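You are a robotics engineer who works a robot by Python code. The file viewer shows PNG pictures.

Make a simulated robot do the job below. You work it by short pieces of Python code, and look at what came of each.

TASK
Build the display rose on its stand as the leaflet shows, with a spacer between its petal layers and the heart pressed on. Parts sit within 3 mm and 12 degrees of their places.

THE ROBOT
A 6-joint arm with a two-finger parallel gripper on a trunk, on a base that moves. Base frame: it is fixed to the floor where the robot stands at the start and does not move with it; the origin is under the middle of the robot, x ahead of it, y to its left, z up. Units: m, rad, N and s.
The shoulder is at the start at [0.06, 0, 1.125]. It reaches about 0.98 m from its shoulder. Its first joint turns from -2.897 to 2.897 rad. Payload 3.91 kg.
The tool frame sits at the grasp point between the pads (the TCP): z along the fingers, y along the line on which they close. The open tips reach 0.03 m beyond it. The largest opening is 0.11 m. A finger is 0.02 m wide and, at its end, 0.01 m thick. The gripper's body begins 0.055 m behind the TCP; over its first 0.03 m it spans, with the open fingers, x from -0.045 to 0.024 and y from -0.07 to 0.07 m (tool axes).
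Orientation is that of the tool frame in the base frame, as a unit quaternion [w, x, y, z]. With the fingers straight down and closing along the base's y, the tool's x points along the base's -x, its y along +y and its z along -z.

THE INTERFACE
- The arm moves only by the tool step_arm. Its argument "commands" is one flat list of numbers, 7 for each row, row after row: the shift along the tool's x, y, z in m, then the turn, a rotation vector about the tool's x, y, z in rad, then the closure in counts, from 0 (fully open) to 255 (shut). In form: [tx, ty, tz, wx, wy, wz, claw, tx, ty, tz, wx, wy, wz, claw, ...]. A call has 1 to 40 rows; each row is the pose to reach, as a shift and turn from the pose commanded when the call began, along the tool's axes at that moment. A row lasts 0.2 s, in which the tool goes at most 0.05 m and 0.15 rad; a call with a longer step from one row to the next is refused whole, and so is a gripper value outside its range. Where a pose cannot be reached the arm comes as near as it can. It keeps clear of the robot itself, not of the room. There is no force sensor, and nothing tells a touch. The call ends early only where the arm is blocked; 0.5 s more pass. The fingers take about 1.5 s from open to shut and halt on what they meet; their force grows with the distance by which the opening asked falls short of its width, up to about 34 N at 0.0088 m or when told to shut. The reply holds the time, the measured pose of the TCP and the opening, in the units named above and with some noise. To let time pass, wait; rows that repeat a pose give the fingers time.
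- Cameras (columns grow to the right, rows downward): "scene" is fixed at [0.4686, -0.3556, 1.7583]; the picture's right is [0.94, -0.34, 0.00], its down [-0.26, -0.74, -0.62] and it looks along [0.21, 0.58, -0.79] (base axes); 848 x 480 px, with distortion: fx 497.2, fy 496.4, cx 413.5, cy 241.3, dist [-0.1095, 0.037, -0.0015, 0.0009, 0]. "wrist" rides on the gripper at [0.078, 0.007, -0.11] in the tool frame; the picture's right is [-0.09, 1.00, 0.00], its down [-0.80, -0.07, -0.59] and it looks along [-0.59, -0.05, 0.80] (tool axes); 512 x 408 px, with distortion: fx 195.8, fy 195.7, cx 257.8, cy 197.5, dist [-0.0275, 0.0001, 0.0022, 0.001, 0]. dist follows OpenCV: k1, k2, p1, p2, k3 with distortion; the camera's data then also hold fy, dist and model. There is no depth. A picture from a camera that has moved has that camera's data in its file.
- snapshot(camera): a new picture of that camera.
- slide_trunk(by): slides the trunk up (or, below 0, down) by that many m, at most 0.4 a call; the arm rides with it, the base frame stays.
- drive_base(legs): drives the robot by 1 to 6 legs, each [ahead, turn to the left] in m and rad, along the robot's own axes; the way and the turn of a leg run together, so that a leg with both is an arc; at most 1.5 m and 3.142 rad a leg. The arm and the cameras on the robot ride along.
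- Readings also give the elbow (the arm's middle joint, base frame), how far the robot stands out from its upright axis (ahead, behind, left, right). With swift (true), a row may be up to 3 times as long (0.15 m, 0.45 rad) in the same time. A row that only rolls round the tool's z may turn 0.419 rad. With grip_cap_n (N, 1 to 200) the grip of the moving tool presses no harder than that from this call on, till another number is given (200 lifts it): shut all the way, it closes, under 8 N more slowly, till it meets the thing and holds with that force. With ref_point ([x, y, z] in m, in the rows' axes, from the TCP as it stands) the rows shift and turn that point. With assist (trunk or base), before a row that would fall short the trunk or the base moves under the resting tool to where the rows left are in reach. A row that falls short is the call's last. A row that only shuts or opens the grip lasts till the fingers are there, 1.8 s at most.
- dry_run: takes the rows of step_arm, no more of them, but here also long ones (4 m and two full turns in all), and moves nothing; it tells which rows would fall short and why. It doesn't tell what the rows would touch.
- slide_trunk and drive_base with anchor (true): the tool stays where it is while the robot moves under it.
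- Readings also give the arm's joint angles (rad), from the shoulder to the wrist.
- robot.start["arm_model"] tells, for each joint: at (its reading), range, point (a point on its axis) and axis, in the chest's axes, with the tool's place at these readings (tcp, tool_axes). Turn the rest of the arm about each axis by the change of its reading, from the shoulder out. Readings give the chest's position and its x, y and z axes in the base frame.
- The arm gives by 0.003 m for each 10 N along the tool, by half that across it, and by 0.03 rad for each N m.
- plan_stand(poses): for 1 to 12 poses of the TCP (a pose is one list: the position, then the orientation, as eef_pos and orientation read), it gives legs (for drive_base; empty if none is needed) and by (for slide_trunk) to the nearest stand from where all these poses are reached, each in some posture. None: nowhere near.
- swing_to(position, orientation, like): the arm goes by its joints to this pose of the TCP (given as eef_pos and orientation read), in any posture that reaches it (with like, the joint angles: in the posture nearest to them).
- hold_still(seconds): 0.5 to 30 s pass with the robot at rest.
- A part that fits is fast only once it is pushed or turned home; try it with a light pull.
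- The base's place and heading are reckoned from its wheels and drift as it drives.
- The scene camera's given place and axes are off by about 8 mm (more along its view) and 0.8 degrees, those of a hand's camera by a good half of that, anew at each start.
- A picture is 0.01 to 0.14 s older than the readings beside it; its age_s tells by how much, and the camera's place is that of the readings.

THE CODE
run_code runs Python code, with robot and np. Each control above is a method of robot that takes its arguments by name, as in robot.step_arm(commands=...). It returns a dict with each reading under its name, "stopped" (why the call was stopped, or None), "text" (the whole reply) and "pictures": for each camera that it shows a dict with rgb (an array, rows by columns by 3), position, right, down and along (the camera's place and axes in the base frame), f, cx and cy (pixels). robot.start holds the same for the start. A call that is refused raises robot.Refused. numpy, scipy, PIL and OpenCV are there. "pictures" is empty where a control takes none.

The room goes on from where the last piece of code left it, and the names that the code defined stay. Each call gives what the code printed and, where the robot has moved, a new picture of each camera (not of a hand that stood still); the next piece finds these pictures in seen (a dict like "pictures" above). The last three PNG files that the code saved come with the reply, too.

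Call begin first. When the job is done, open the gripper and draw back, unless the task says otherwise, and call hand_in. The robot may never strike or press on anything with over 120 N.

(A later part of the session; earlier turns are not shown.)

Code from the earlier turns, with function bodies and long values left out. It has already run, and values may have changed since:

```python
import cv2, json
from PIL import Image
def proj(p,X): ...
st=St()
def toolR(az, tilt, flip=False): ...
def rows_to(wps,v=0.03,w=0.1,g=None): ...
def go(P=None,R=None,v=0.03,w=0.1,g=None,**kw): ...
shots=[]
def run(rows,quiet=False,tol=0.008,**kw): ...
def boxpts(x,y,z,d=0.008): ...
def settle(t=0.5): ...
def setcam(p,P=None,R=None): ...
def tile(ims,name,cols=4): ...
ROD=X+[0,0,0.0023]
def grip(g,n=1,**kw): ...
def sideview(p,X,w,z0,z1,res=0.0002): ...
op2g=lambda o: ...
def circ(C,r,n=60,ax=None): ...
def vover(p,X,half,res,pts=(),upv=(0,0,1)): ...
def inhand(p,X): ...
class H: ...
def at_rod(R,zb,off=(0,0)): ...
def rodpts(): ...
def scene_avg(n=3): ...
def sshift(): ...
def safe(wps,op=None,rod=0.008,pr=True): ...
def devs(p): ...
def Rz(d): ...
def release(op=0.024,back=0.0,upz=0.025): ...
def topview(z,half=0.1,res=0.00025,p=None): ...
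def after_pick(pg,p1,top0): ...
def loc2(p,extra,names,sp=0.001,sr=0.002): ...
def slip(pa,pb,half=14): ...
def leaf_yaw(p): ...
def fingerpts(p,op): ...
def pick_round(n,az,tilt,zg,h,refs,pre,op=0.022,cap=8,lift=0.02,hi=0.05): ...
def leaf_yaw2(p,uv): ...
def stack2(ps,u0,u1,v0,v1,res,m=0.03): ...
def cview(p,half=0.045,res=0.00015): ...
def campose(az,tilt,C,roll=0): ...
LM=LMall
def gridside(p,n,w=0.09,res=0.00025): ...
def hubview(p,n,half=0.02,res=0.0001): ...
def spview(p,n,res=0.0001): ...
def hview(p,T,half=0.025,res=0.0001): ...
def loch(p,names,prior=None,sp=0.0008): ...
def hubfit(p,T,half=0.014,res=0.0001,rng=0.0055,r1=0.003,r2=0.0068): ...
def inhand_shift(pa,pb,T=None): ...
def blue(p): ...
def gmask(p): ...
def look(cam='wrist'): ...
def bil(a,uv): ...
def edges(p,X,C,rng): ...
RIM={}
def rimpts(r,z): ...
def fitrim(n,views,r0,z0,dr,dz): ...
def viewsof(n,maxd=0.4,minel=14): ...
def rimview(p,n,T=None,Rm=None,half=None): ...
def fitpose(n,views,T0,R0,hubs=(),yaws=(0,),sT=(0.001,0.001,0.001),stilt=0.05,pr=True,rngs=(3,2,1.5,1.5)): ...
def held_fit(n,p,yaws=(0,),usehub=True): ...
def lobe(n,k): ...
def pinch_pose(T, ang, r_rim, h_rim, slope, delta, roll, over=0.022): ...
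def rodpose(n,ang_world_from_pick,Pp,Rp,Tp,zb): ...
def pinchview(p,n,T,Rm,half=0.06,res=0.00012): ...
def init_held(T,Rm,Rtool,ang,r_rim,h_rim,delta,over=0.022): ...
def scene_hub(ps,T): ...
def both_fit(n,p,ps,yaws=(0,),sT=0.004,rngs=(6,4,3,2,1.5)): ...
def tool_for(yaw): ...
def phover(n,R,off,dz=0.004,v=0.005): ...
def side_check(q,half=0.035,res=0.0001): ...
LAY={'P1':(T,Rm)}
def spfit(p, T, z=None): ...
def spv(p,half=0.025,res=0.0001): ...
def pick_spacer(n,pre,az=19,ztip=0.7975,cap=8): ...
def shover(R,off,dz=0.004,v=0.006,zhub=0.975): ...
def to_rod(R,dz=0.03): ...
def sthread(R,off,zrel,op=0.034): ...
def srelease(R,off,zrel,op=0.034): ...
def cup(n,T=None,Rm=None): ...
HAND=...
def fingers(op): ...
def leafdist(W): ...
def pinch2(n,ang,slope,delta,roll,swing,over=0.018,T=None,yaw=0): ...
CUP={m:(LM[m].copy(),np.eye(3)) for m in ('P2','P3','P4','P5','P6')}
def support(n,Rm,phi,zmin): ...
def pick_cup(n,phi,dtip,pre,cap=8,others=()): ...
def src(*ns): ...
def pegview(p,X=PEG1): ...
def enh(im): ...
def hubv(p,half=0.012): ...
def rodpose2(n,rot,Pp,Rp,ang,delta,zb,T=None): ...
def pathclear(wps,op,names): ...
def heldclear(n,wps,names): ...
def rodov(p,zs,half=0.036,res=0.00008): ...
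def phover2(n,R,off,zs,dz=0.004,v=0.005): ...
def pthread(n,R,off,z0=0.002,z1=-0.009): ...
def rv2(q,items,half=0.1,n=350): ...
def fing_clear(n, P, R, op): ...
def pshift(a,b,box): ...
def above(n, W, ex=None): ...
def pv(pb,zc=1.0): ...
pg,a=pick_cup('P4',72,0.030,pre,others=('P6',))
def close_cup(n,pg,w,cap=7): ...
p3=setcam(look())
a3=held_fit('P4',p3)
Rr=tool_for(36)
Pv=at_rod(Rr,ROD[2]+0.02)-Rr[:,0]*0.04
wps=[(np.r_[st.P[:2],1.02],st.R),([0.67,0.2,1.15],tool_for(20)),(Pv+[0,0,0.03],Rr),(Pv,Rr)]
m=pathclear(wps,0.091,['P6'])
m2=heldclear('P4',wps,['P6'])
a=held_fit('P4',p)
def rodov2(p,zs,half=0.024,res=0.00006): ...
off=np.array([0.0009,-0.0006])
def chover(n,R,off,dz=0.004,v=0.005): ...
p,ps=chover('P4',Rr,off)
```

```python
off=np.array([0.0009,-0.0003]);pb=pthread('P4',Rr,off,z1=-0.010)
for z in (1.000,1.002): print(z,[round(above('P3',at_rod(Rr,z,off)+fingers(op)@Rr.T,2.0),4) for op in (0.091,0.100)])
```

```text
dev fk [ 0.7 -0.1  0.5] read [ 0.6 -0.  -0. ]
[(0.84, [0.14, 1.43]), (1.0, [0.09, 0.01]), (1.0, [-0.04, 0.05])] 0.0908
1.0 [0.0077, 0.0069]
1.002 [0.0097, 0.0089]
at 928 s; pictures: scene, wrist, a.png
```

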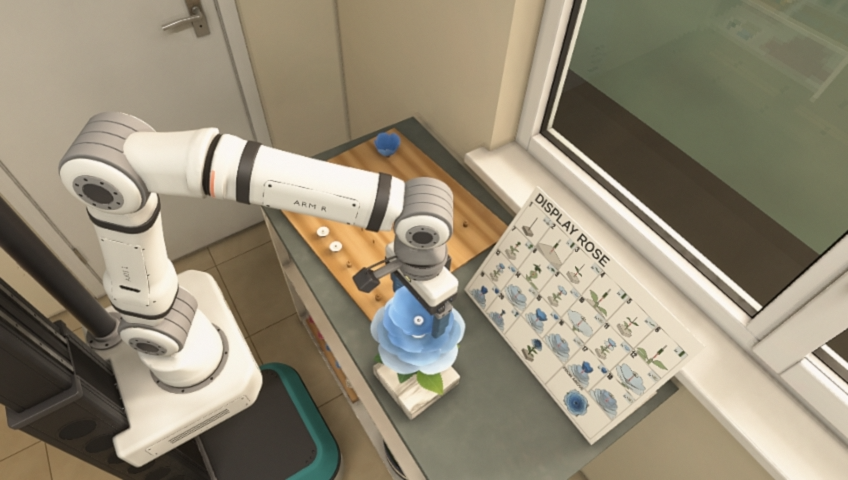

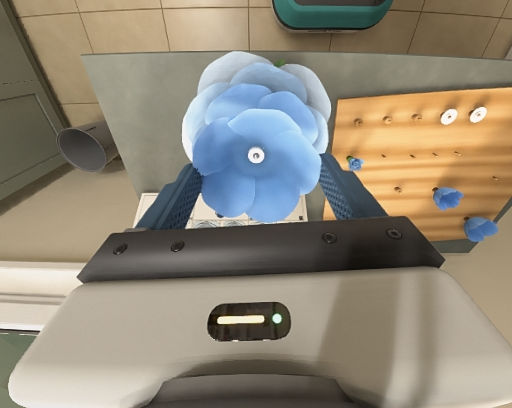

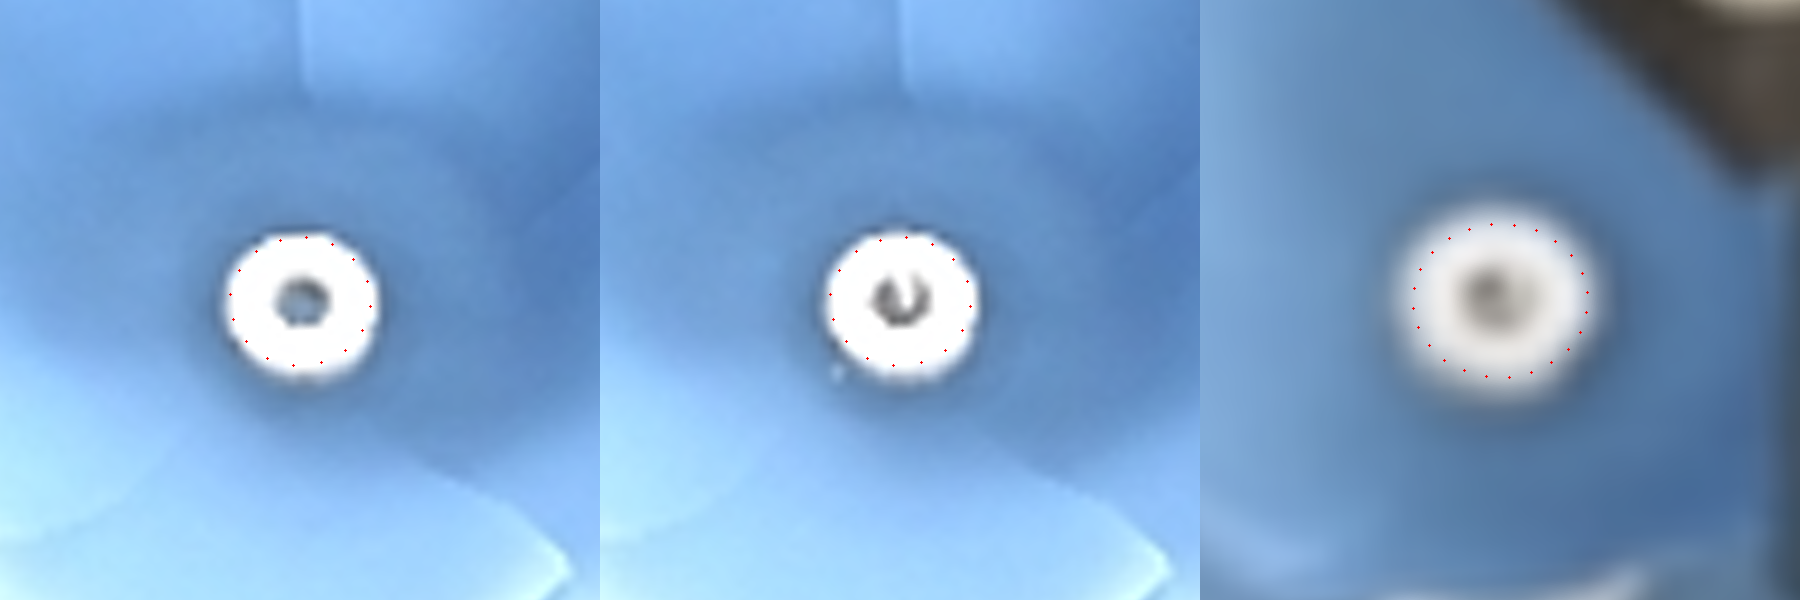

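```python
def hubv2(p,half=0.025): return vover(p,inhand(p,H.top),half,half/250,[circ(inhand(p,H.top),0.007,16),rodpts()],-p['tR'][:,0])[:500,:500]
go(at_rod(Rr,1.006,off),v=0.003,quiet=True);go(at_rod(Rr,1.000,off),v=0.0015,quiet=True);settle();pb=setcam(look());devs(pb)
grip(op2g(0.094));grip(op2g(0.101));settle(0.6);pc=setcam(look())
go(st.P+[0,0,0.016],v=0.004,quiet=True);go(np.r_[st.P[:2],1.12],v=0.01,quiet=True);settle();pd=setcam(look());ps=scene_avg()
tile([hubv2(pb),hubv2(pc)],'a.png',2)
def yawscan(n,views,z,y0,span=14,zs=(0,)):
    out=[]
    for dz in zs:
      for y in np.arange(y0-span,y0+span+0.1,0.5):
        X=RIM[n]@Rz(y).T+np.r_[ROD[:2],z+dz];sc=0
        for q in views:
            if 'grad' not in q:
                f=cv2.GaussianBlur(q['rgb'].astype(np.float32),(0,0),0.7);q['grad']=(cv2.Sobel(f,-1,1,0),cv2.Sobel(f,-1,0,1))
            uv=proj(q,X);t=np.roll(uv,-1,0)-np.roll(uv,1,0);nr=np.c_[t[:,1],-t[:,0]]/np.linalg.norm(t,axis=1)[:,None];u=uv.astype(np.float32)
            gx,gy=[cv2.remap(g,u[None,:,0],u[None,:,1],cv2.INTER_LINEAR)[0] for g in q['grad']];sc+=np.sqrt(np.minimum(np.linalg.norm(gx*nr[:,:1]+gy*nr[:,1:],axis=1),120)).sum()
        out.append((sc,y,z+dz))
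    return tuple(np.round(max(out),4))
LAY['P4']=(np.r_[ROD[:2],1.005],Rz(36))
for n,y0 in (('P2',36),('P3',-72),('P4',36)): print(n,[yawscan(n,[q],LAY[n][0][2],y0,zs=np.arange(-0.003,0.0031,0.001)) for q in (pd,ps)])
tile([rv2(q,[('P4',LAY['P4']),('P3',LAY['P3'])],0.085) for q in (pd,ps)],'b.png',2)
```

```text
dev fk [ 0.4  0.  -0.6] read [-0.4  0.7 -0.1]
P2 [(np.float64(852.7022), np.float64(32.0), np.float64(0.9868)), (np.float64(836.4145), np.float64(34.5), np.float64(0.9838))]
P3 [(np.float64(859.5005), np.float64(-73.5), np.float64(0.995)), (np.float64(872.3117), np.float64(-58.0), np.float64(0.995))]
P4 [(np.float64(899.6611), np.float64(35.5), np.float64(1.006)), (np.float64(894.2796), np.float64(32.0), np.float64(1.003))]
at 937 s; pictures: scene, wrist, a.png, b.png
```

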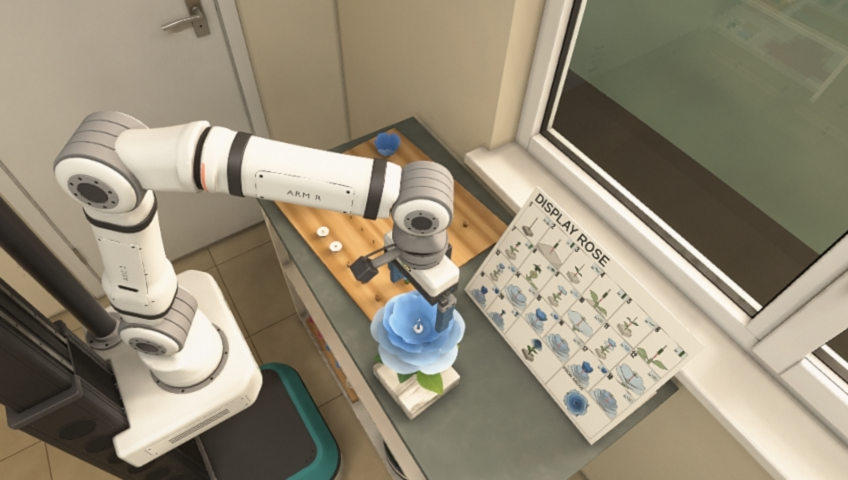

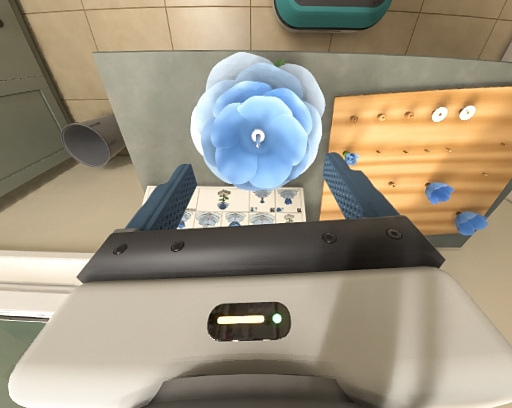

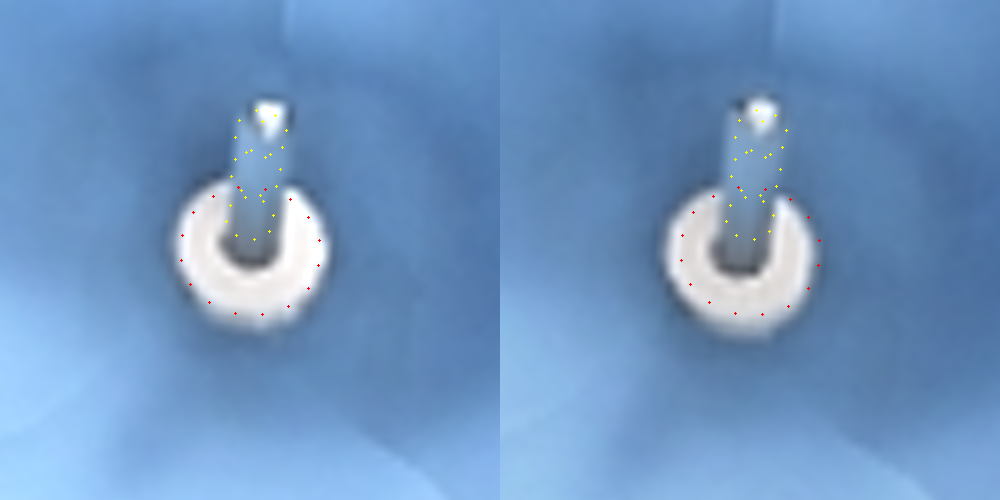

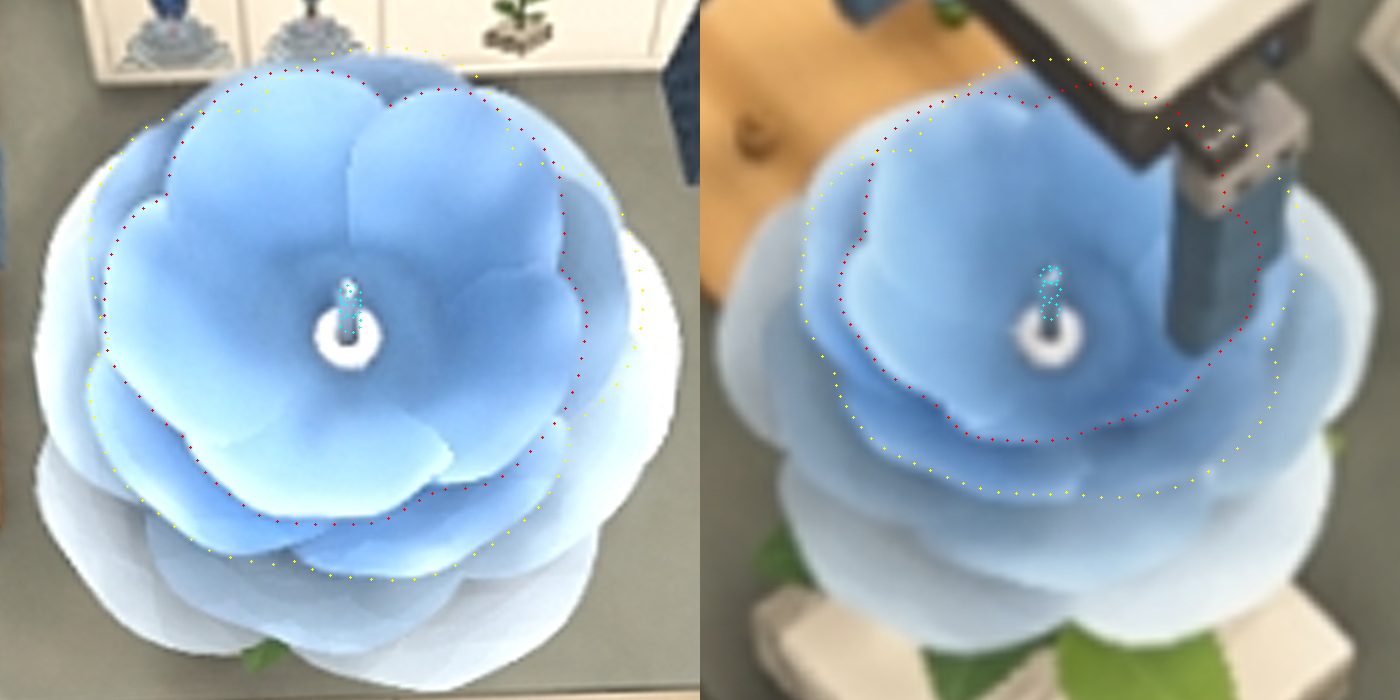

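```python
LAY['P4']=(np.r_[ROD[:2],1.005],Rz(35.5))
pre=[([0.60,0.2,1.12],toolR(19,0)),([0.56,0.36,1.02],toolR(19,0))]
pathclear(pre,0.1,['P6'])
p2=pick_spacer('s4',pre,ztip=0.7985)
```

```text
{'P6': 0.21, 'heart': 0.173, 'rose': 0.045, 'leaf': 0.28}
{'body_rod': 0.14, 'body_z': 0.884, 'fing_rod': 0.055, 'fing_z': 0.798, 'arm_rod': 0.231, 'dq': np.float64(0.07), 'err': np.float64(0.0), 'j6': np.float64(0.55)} [-0.23  0.37  0.    2.22 -0.    0.55  0.14]
loc ['s4', 's5'] [-1.   0.4 -0.8  0.2  0.1 -0.4] rms 0.09
dev fk [-0.7  0.7 -0.1] read [-1.   2.7 -0. ]
loc ['s4'] [-0.8 -0.6 -0.5 -0.   0.   0. ] rms 0.02
dev fk [-0.2 -0.   0.2] read [-1.6  0.1 -0.5]
[-0.3  0.8 23.8]
0.0294
0.0294
at 952 s; pictures: scene, wrist, b.png
```

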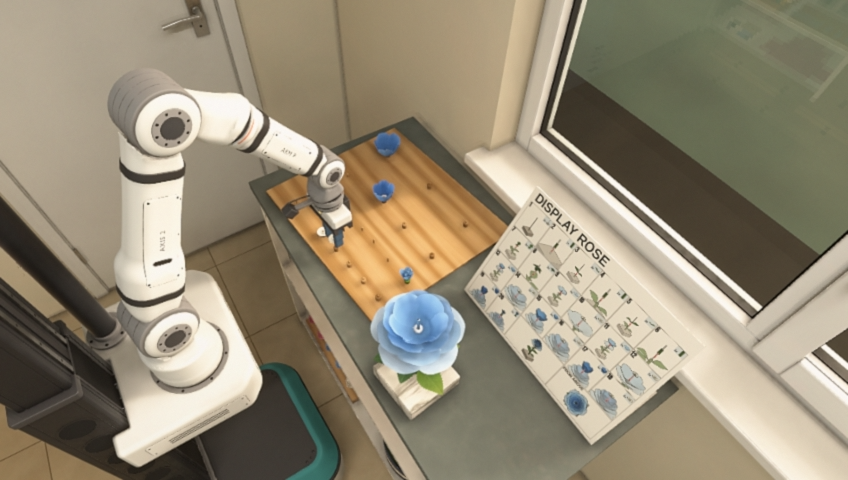

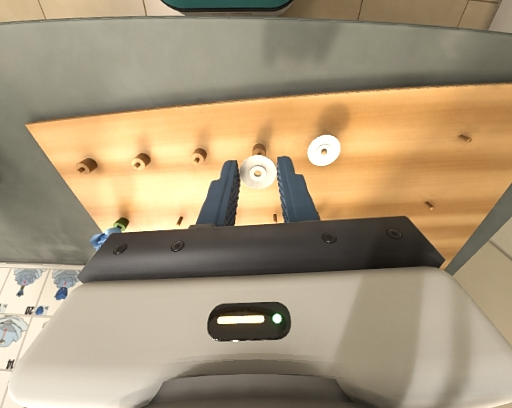

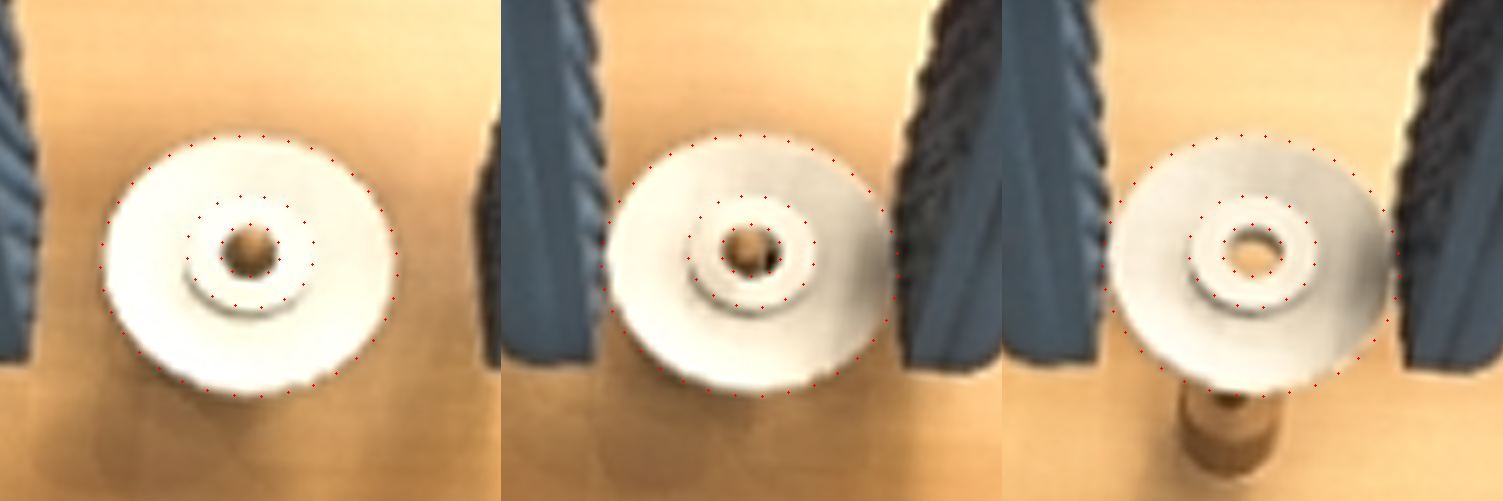

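```python
def to_rod(R,dz=0.045,op=0.03):
    wps=[(np.r_[st.P[:2],0.98],st.R),([0.61,0.19,1.12],toolR(50,0)),(at_rod(R,ROD[2]+dz),R)]
    safe(wps);m=pathclear(wps,op,[]);assert m['rose']>0.015;run(rows_to(wps,0.025,0.08),quiet=True)
Rr=toolR(88,0);off=np.array([0.0009,0.0001]);to_rod(Rr);p,ps=shover(Rr,off,0.003,zhub=1.005)
for z in (1.012,1.015,1.018,1.021): print(z,[round(above('P4',at_rod(Rr,z,off)+fingers(0.034)@Rr.T,e),4) for e in (2.0,2.3,2.8)])
```

```text
{'body_rod': 0.129, 'body_z': 0.946, 'fing_rod': 0.044, 'fing_z': 0.861, 'arm_rod': 0.219, 'dq': np.float64(0.15), 'err': np.float64(0.0), 'j6': np.float64(0.72)} [ 0.64  0.16  0.    1.63  0.    1.35 -1.94]
{'heart': 0.138, 'rose': 0.035, 'leaf': 0.279}
dev fk [ 0.  -0.5 -0.8] read [ 0.4 -0.4 -1.2]
1.012 [-0.0065, -0.0042, -0.0012]
1.015 [-0.0035, -0.0012, 0.0018]
1.018 [-0.0005, 0.0018, 0.0048]
1.021 [0.0025, 0.0048, 0.0078]
at 961 s; pictures: scene, wrist, a.png
```

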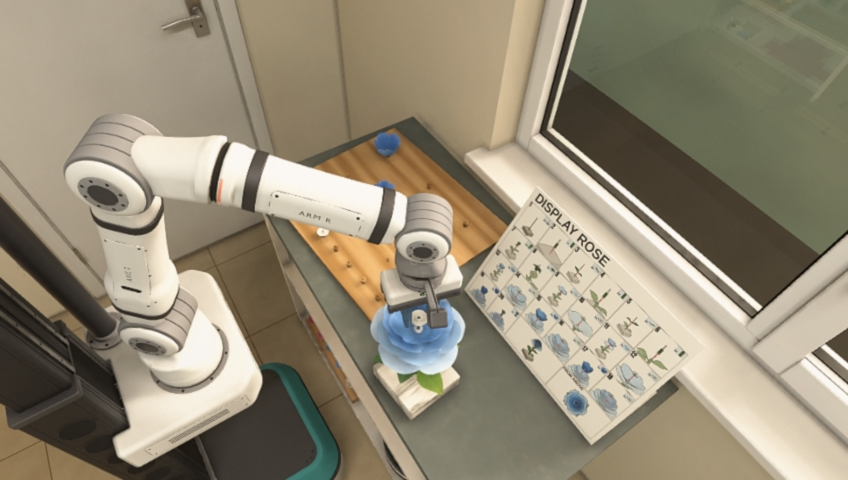

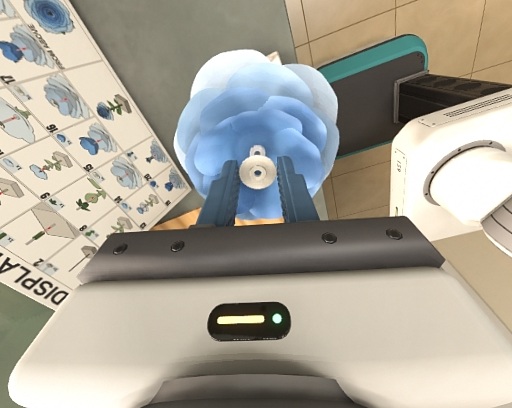

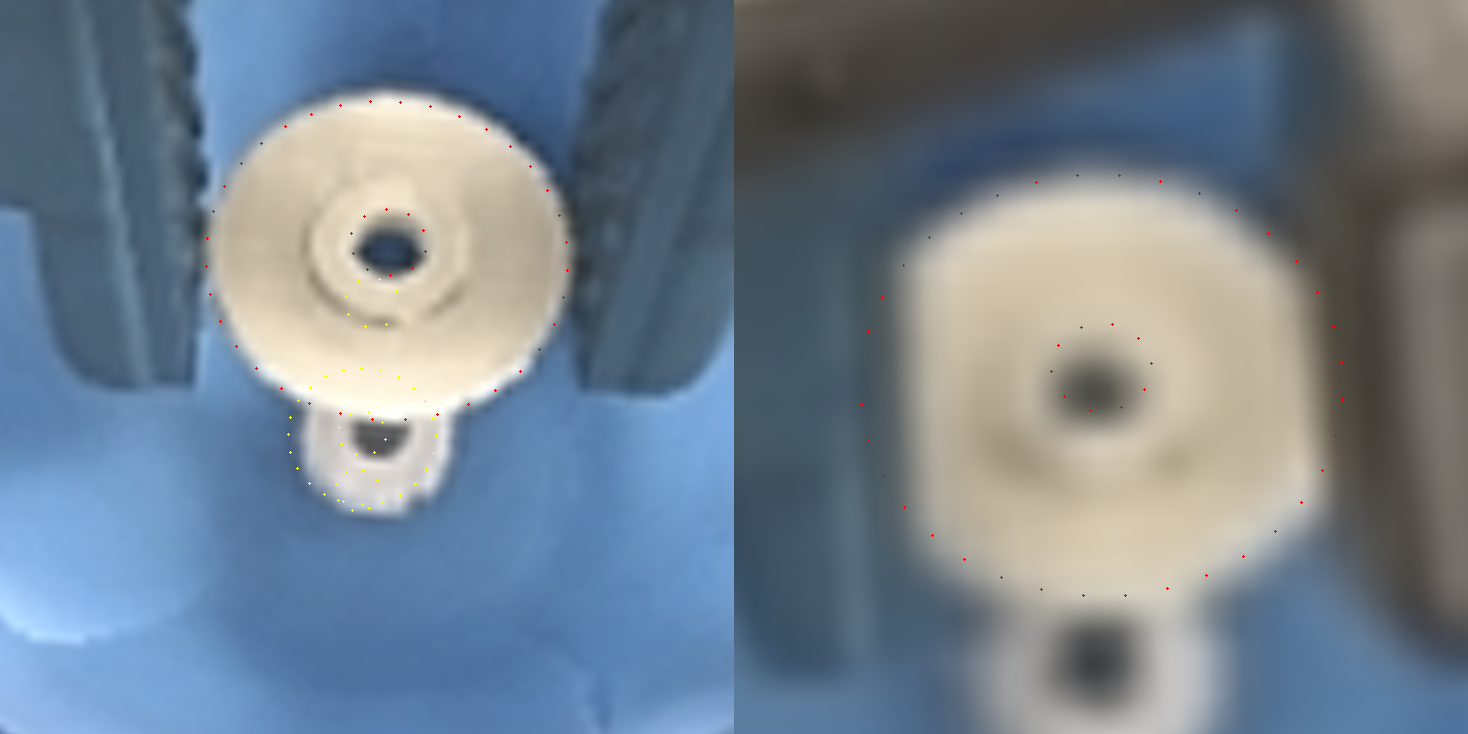

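```python
off=np.array([0.0013,0.0004]);p,ps=shover(Rr,off,0.002,v=0.002,zhub=1.005)
```

```text
dev fk [-0.2 -0.9 -0.5] read [ 0.4 -1.3 -0.2]
at 962 s; pictures: scene, wrist, a.png
```

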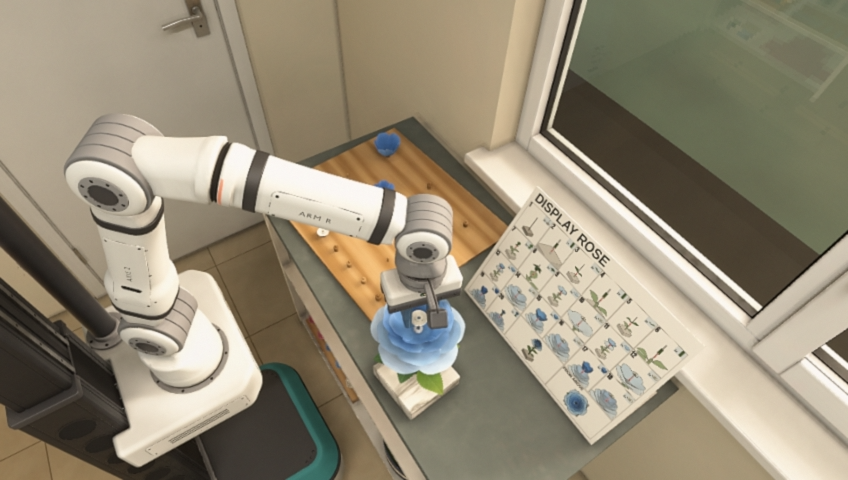

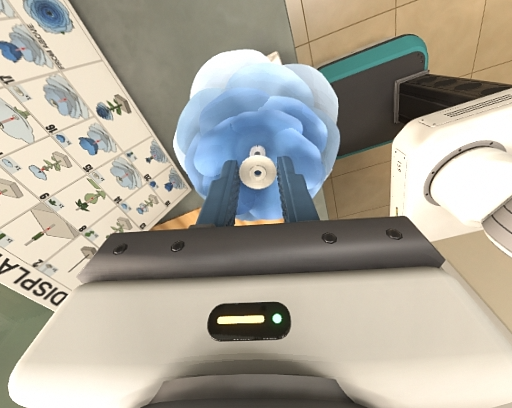

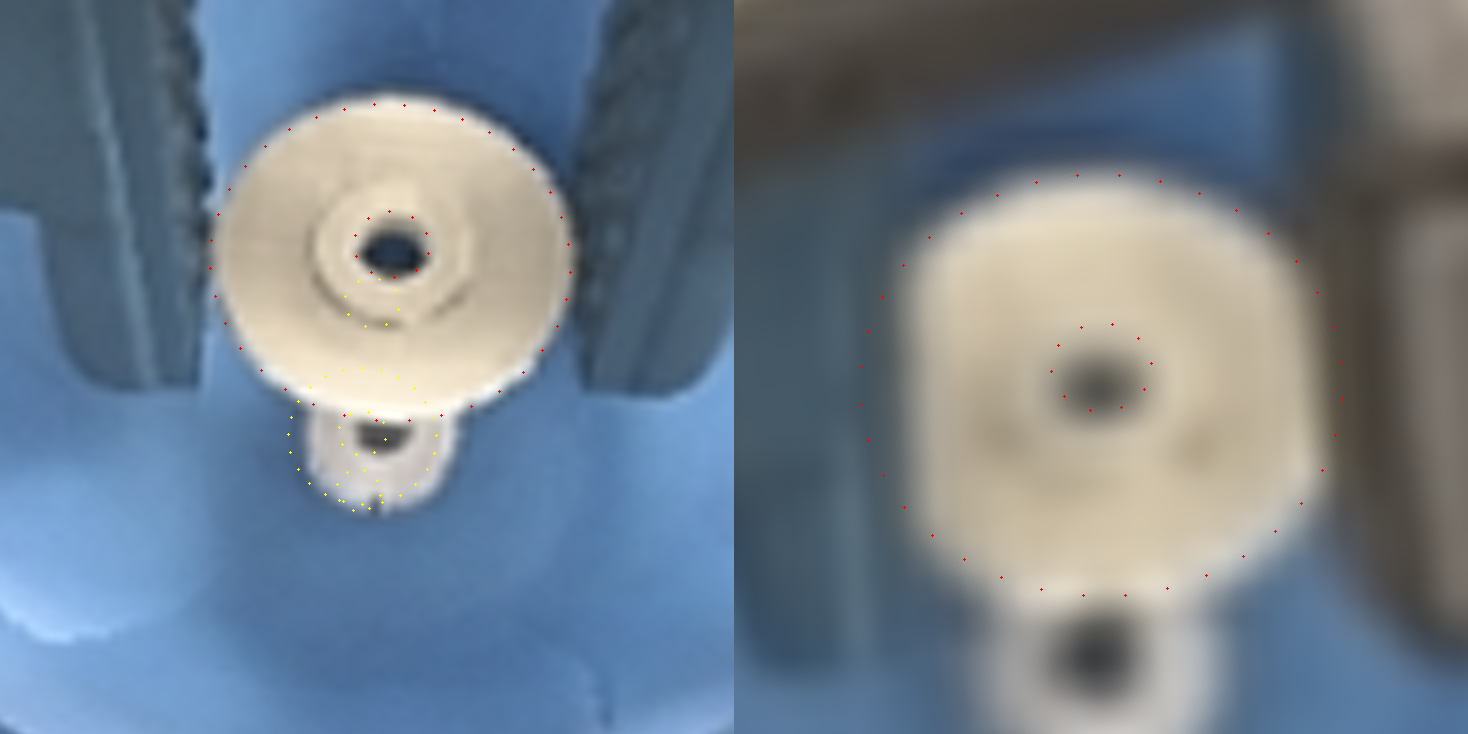

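```python
off=np.array([0.0012,0.0007]);pa=sthread(Rr,off,1.0);devs(pa);Image.fromarray(spv(pa)).save('a.png')
```

```text
[(0.86, [0.12, 1.35]), (1.0, [0.1, 0.04]), (1.0, [-0.06, 0.04])] 0.0294
dev fk [ 0.4  0.1 -0.7] read [ 0.1  1.2 -1.4]
at 965 s; pictures: scene, wrist, a.png
```

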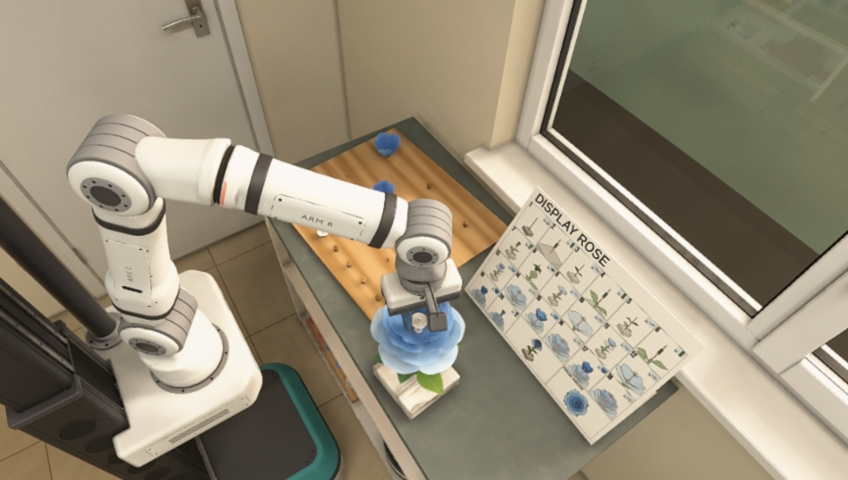

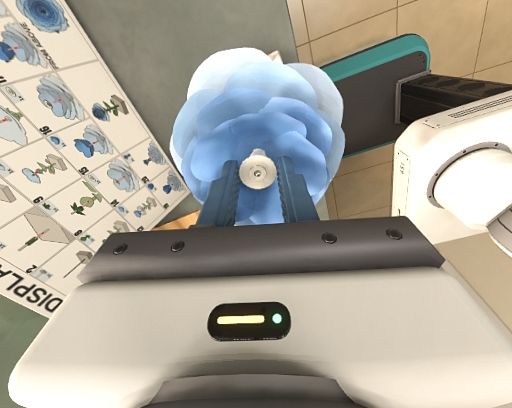

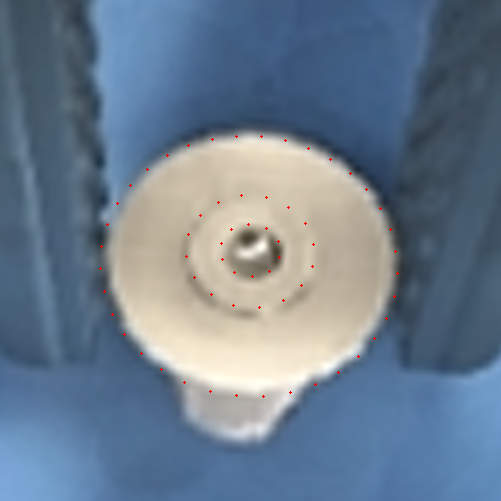

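```python
off=np.array([0.0008,0.0002]);ims=srelease(Rr,off,1.0195,op=0.0335);tile(ims,'a.png',3);pd=shots[-1]
for n,y0 in (('P2',36),('P3',-72),('P4',36)): print(n,yawscan(n,[pd],LAY[n][0][2],y0,zs=np.arange(-0.002,0.0021,0.001)))
Image.fromarray(rv2(pd,[('P4',LAY['P4']),('P3',LAY['P3'])],0.085)).save('b.png')
```

```text
dev fk [ 1.2  0.4 -0.1] read [ 0.4  0.3 -0.6]
P2 (np.float64(771.3), np.float64(38.5), np.float64(0.9828))
P3 (np.float64(734.1711), np.float64(-76.0), np.float64(0.996))
P4 (np.float64(756.6139), np.float64(33.5), np.float64(1.007))
at 970 s; pictures: scene, wrist, a.png, b.png
```

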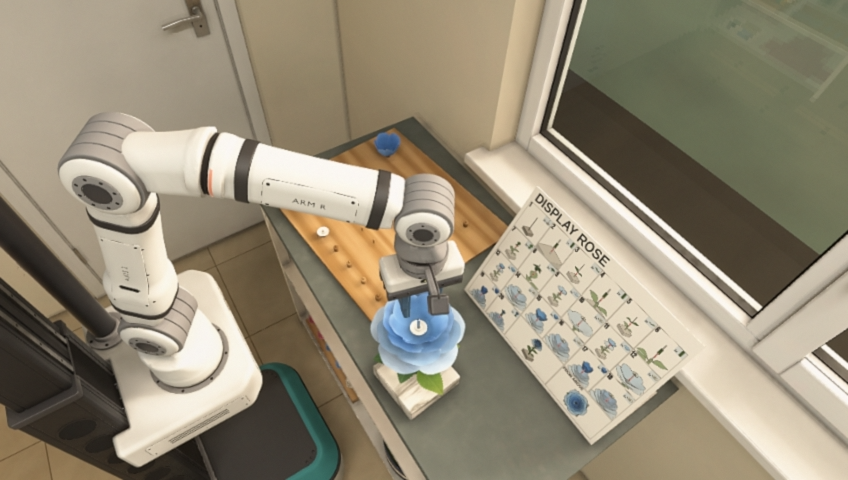

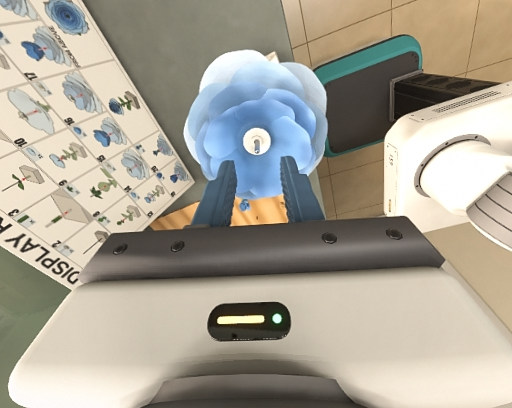

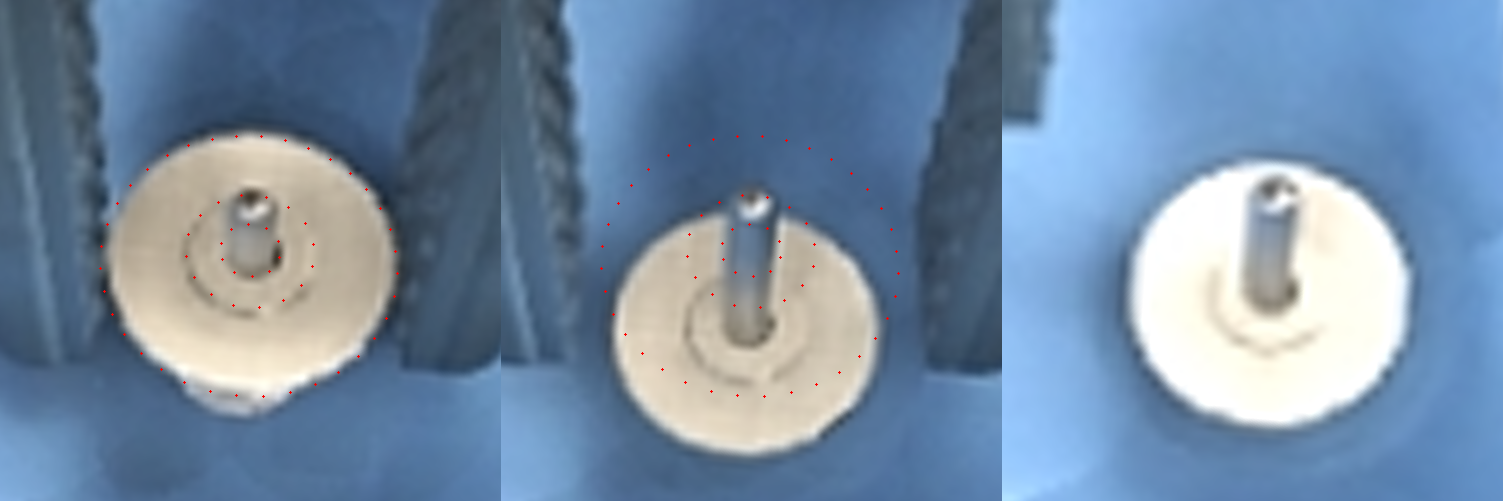

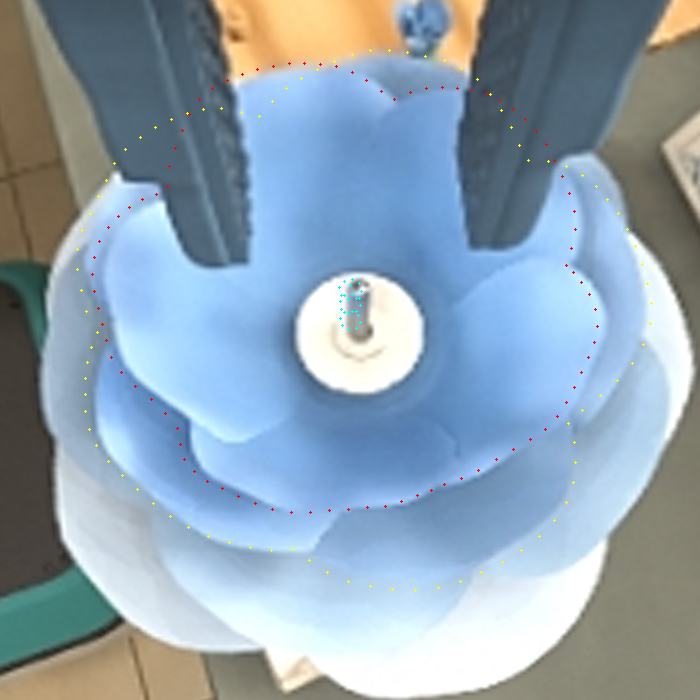

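```python
LM['P5']=CUP['P5'][0].copy();print(LM)
Rv=toolR(5,58);Pv=np.array([0.685,0.655,0.872])
wps=[([0.61,0.2,1.11],toolR(45,0)),([0.62,0.5,1.02],toolR(10,20)),(Pv+[0,-0.02,0.07],toolR(5,50)),(Pv,Rv)]
safe(wps,0.085);m=pathclear(wps,0.085,['P5','P6']);print(min((P+HAND@R_.T)[:,2].min() for P,R_ in wps));assert min(m.values())>0.012
run(rows_to(wps[:1],0.025,0.07),quiet=True);print(sshift());run(rows_to(wps[1:],0.02,0.06,g=op2g(0.085)),quiet=True);settle(1.0);pside=setcam(look());devs(pside)
T5,R5=CUP['P5'];T_,R_=fitpose('P5',[pside],T5,R5,sT=(0.002,)*3,stilt=0.02)
im=sideview(pside,T_,0.05,0.78,0.86,0.0001).copy()
for z in np.arange(0.8055,0.86,0.01): im[int((0.86-z)/0.0001),::6]=(255,0,0)
for x_ in range(0,1001,100): im[::6,x_]=(255,0,0)
Image.fromarray(im).save('a.png');Image.fromarray(rimview(pside,'P5',T_,R_)).save('b.png')
```

```text
{'s5': array([0.5296, 0.4385, 0.8031]), 'P6': array([0.7049, 0.4987, 0.8053]), 'P5': array([0.7644, 0.662 , 0.8056])}
{'body_rod': 0.121, 'body_z': 0.833, 'fing_rod': 0.054, 'fing_z': 0.848, 'arm_rod': 0.212, 'dq': np.float64(0.24), 'err': np.float64(0.0), 'j6': np.float64(0.55)} [-0.69  0.71  0.    1.77 -1.76  0.7   2.35]
{'P5': 0.036, 'P6': 0.072, 'heart': 0.199, 'rose': 0.025, 'leaf': 0.253}
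0.8332972800057297
[(0.84, [0.17, 1.8]), (0.99, [0.13, 0.06]), (1.0, [-0.11, 0.08])]
dev fk [-0.6  0.4 -0.3] read [-0.8  1.7 -1.5]
P5 T [0.7657 0.6604 0.806 ] yaw 26.2 axis deg [-0.6  0.2] n 47 rms 0.5
at 980 s; pictures: scene, wrist, a.png, b.png
```

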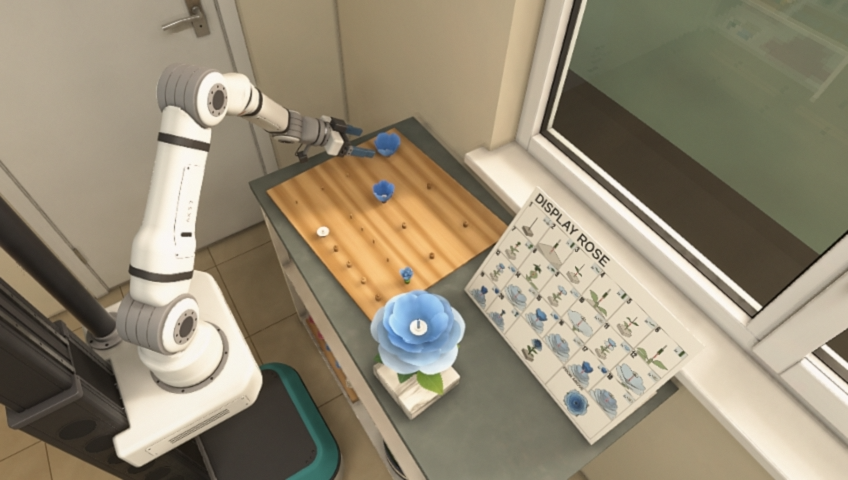

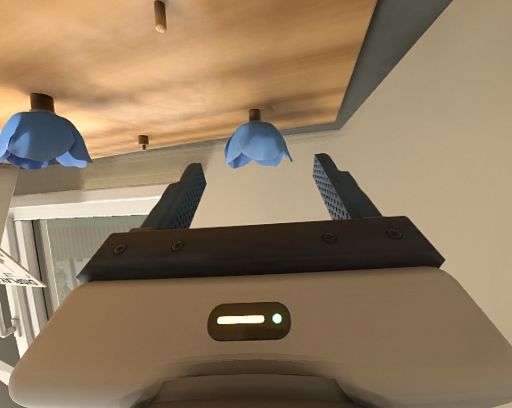

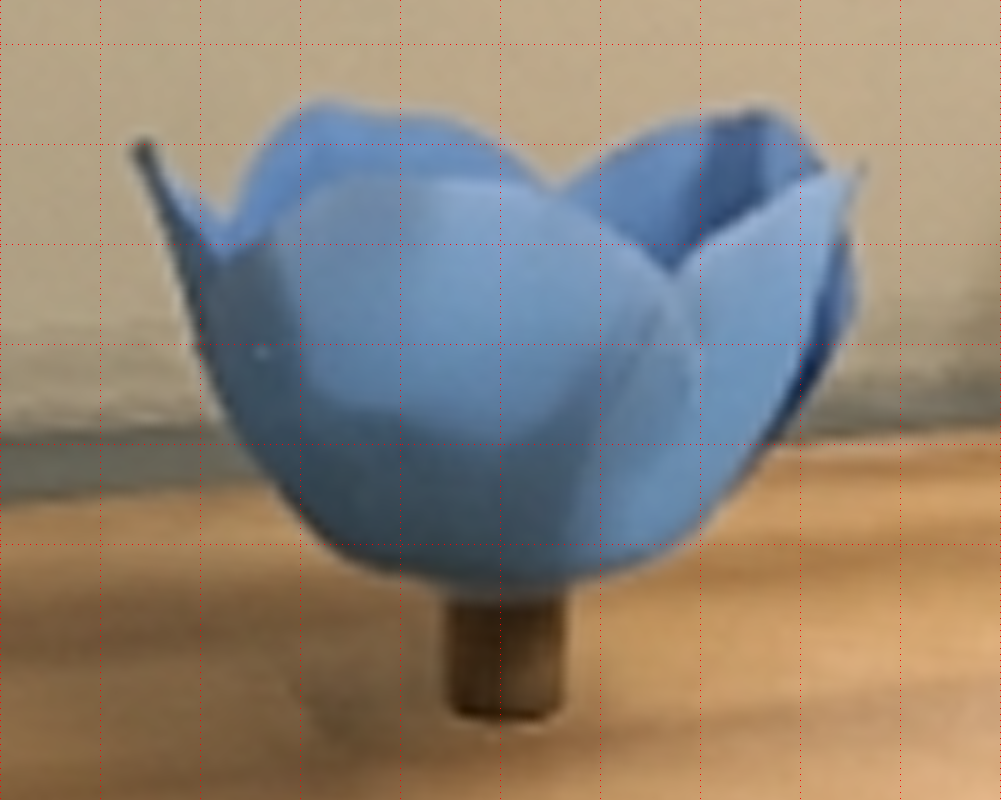

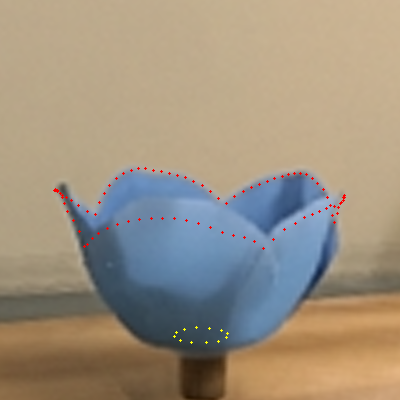

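```python
print(support('P5',np.eye(3),73,0.026)*1000, support('P5',np.eye(3),73,0.030)*1000)
X=RIM['P5'];print(np.c_[np.degrees(np.arctan2(X[:,1],X[:,0]))%360,np.hypot(X[:,0],X[:,1])*1000,X[:,2]*1000][[14,16,18,20,22,57,58,59,60,61,62,63,64,65,66,67,68,69]].round(1))
q=pside;Y,Z=np.meshgrid(np.arange(-0.075,0.075,0.0001),np.arange(-0.03,0.04,0.0001));W=inhand(q,np.stack([np.full_like(Y,0.01),Y,Z],-1).reshape(-1,3));uv=proj(q,W).reshape(Y.shape+(2,)).astype(np.float32)
im=cv2.remap(q['rgb'],uv[...,0],uv[...,1],cv2.INTER_CUBIC);im[::100,::5]=(255,0,0);im[::5,50::100]=(255,0,0);Image.fromarray(im).save('a.png');print(q['op'])
```

```text
[[37.1925 -0.6492 38.9871]
 [35.4379 -4.3512 33.1752]] [[37.1925 -0.6492 38.9871]
 [35.4379 -4.3512 33.1752]]
[[ 56.   37.3  36.4]
 [ 64.   37.2  37.9]
 [ 72.   37.2  39. ]
 [ 80.   36.3  39.4]
 [ 88.   35.9  38.4]
 [228.   37.   38.4]
 [232.   36.5  38.1]
 [236.   36.1  37.2]
 [240.   35.7  35.8]
 [244.   35.3  34. ]
 [248.   35.3  32. ]
 [252.   35.2  29.5]
 [256.   35.4  31. ]
 [260.   35.7  33.2]
 [264.   35.9  35.1]
 [268.   35.8  36.9]
 [272.   35.7  38.4]
 [276.   35.5  39.6]]
0.0852
at 980 s; pictures: a.png
```

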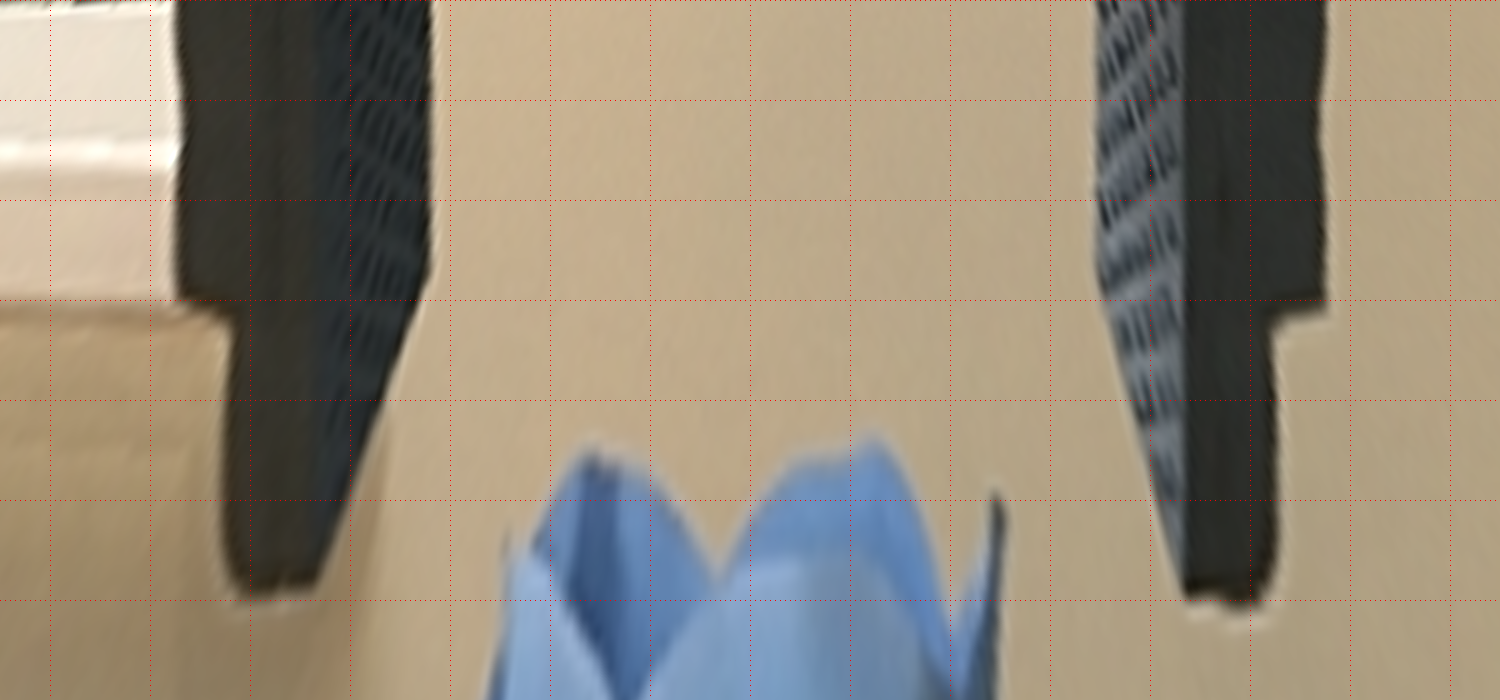

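```python
def fingers(op):
    return np.vstack([boxpts((-.01,.01),sorted((s_*op/2,s_*(op/2+t))),zz,0.0025) for s_ in (-1,1) for t,zz in ((0.010,(0.0,0.03)),(0.015,(-0.055,0.001)))])
LM['P5']=np.array([0.7650,0.6612,0.8056]);CUP['P5']=(LM['P5'].copy(),Rz(26.4))
pre=[(st.P+[-0.01,-0.01,0.06],toolR(5,50)),([0.71,0.63,0.95],toolR(9,15))]
pathclear(pre,0.085,['P5','P6'])
pg,a=pick_cup('P5',73+26.4,0.028,pre);Image.fromarray(a).save('a.png');print(st.last['opening'])
```

```text
{'P5': 0.042, 'P6': 0.079, 'heart': 0.326, 'rose': 0.472, 'leaf': 0.4}
[[ 0.0372 -0.0006  0.039 ]
 [ 0.0354 -0.0044  0.0332]] 0.07263038159858268
{'body_rod': 0.547, 'body_z': 0.86, 'fing_rod': 0.559, 'fing_z': 0.834, 'arm_rod': 0.356, 'dq': np.float64(0.32), 'err': np.float64(0.0), 'j6': np.float64(0.58)} [-0.43  1.09  0.    0.73  0.    1.32  0.51]
dev fk [0.4 0.2 0.1] read [ 0.6 -0.6 -1.3]
loch [-1.4  0.2 -0.7  0.1  0.6 -0. ] [ 0.1 -0.5] hub in tool [-1.4 -1.3 85.3] [256.69 145.18]
dev fk [-0.3  0.9 -0.5] read [-0.5  0.3 -1.7]
loch [-2.5  0.7 -1.2  0.1  0.5 -0. ] [ 0.1 -0.5] hub in tool [-1.3 -1.7 57.4] [256.13 156.53]
P5 T [0.765  0.6613 0.8057] yaw 26.3 axis deg [0.6 0.3] n 88 rms 0.36
in hand [-1.3 -1.6 57.2] [-0.0103  0.0043 -0.9999]
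0.0878
at 989 s; pictures: scene, wrist, a.png
```

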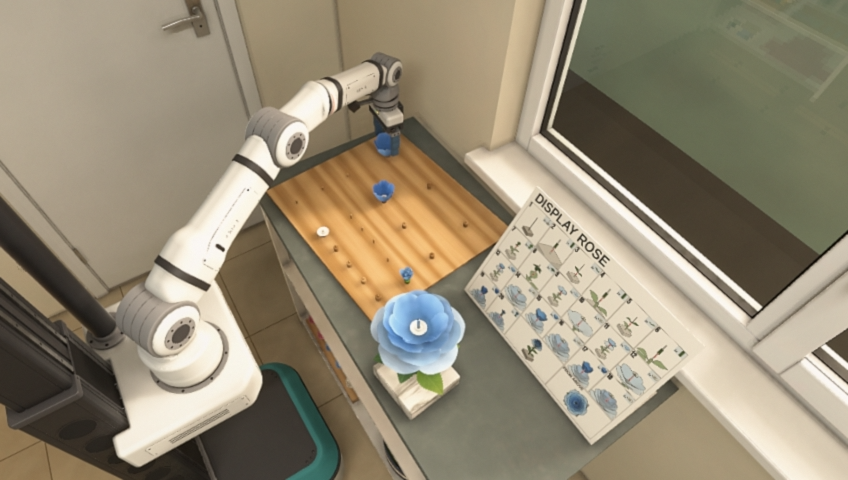

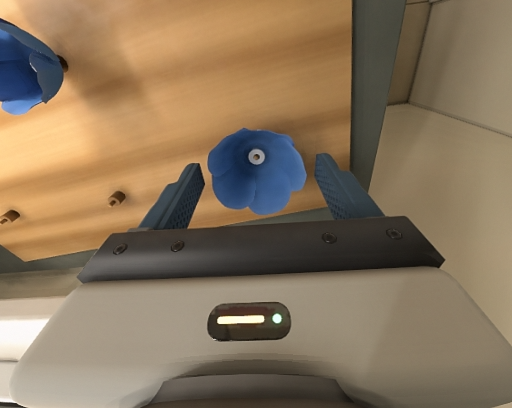

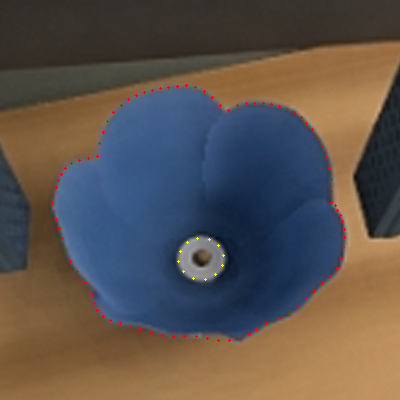

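```python
go(st.P+[0,0,0.0012]+st.R[:,0]*-0.0008,v=0.002,quiet=True);settle(0.8);pg=look();x=loch(pg,['P5'],devs(pg));H.top=(LM['P5']-pg['tP'])@pg['tR'];held_fit('P5',pg)
grip(op2g(0.082))
close_cup('P5',pg,0.0726)
```

```text
dev fk [-0.4  1.2  0.2] read [-1.1  0.2 -0.6]
loch [-2.8  0.8 -0.7  0.1  0.5 -0. ] [ 0.1 -0.5] hub in tool [-0.8 -1.8 59.1] [255.95 155.27]
P5 T [0.765  0.6613 0.8059] yaw 26.4 axis deg [0.5 0.3] n 82 rms 0.38
in hand [-0.8 -1.7 58.8] [-0.0092  0.0032 -1.    ]
0.0776 0.0797
0.0736 0.074
0.0696 0.0708
0.0701
P5 T [0.7648 0.6616 0.8054] yaw 26.6 axis deg [0.8 0.1] n 63 rms 0.38
in hand [-0.7 -1.3 59.3] [-0.0141 -0.0004 -0.9999]
P5 T [0.7644 0.6567 0.8083] yaw 22.7 axis deg [ 4.2 -1.8] n 9 rms 0.52
in hand [ 0.6 -6.2 60.4] [-0.0668 -0.0429 -0.9968]
0.0296
at 999 s; pictures: scene, wrist, a.png
```

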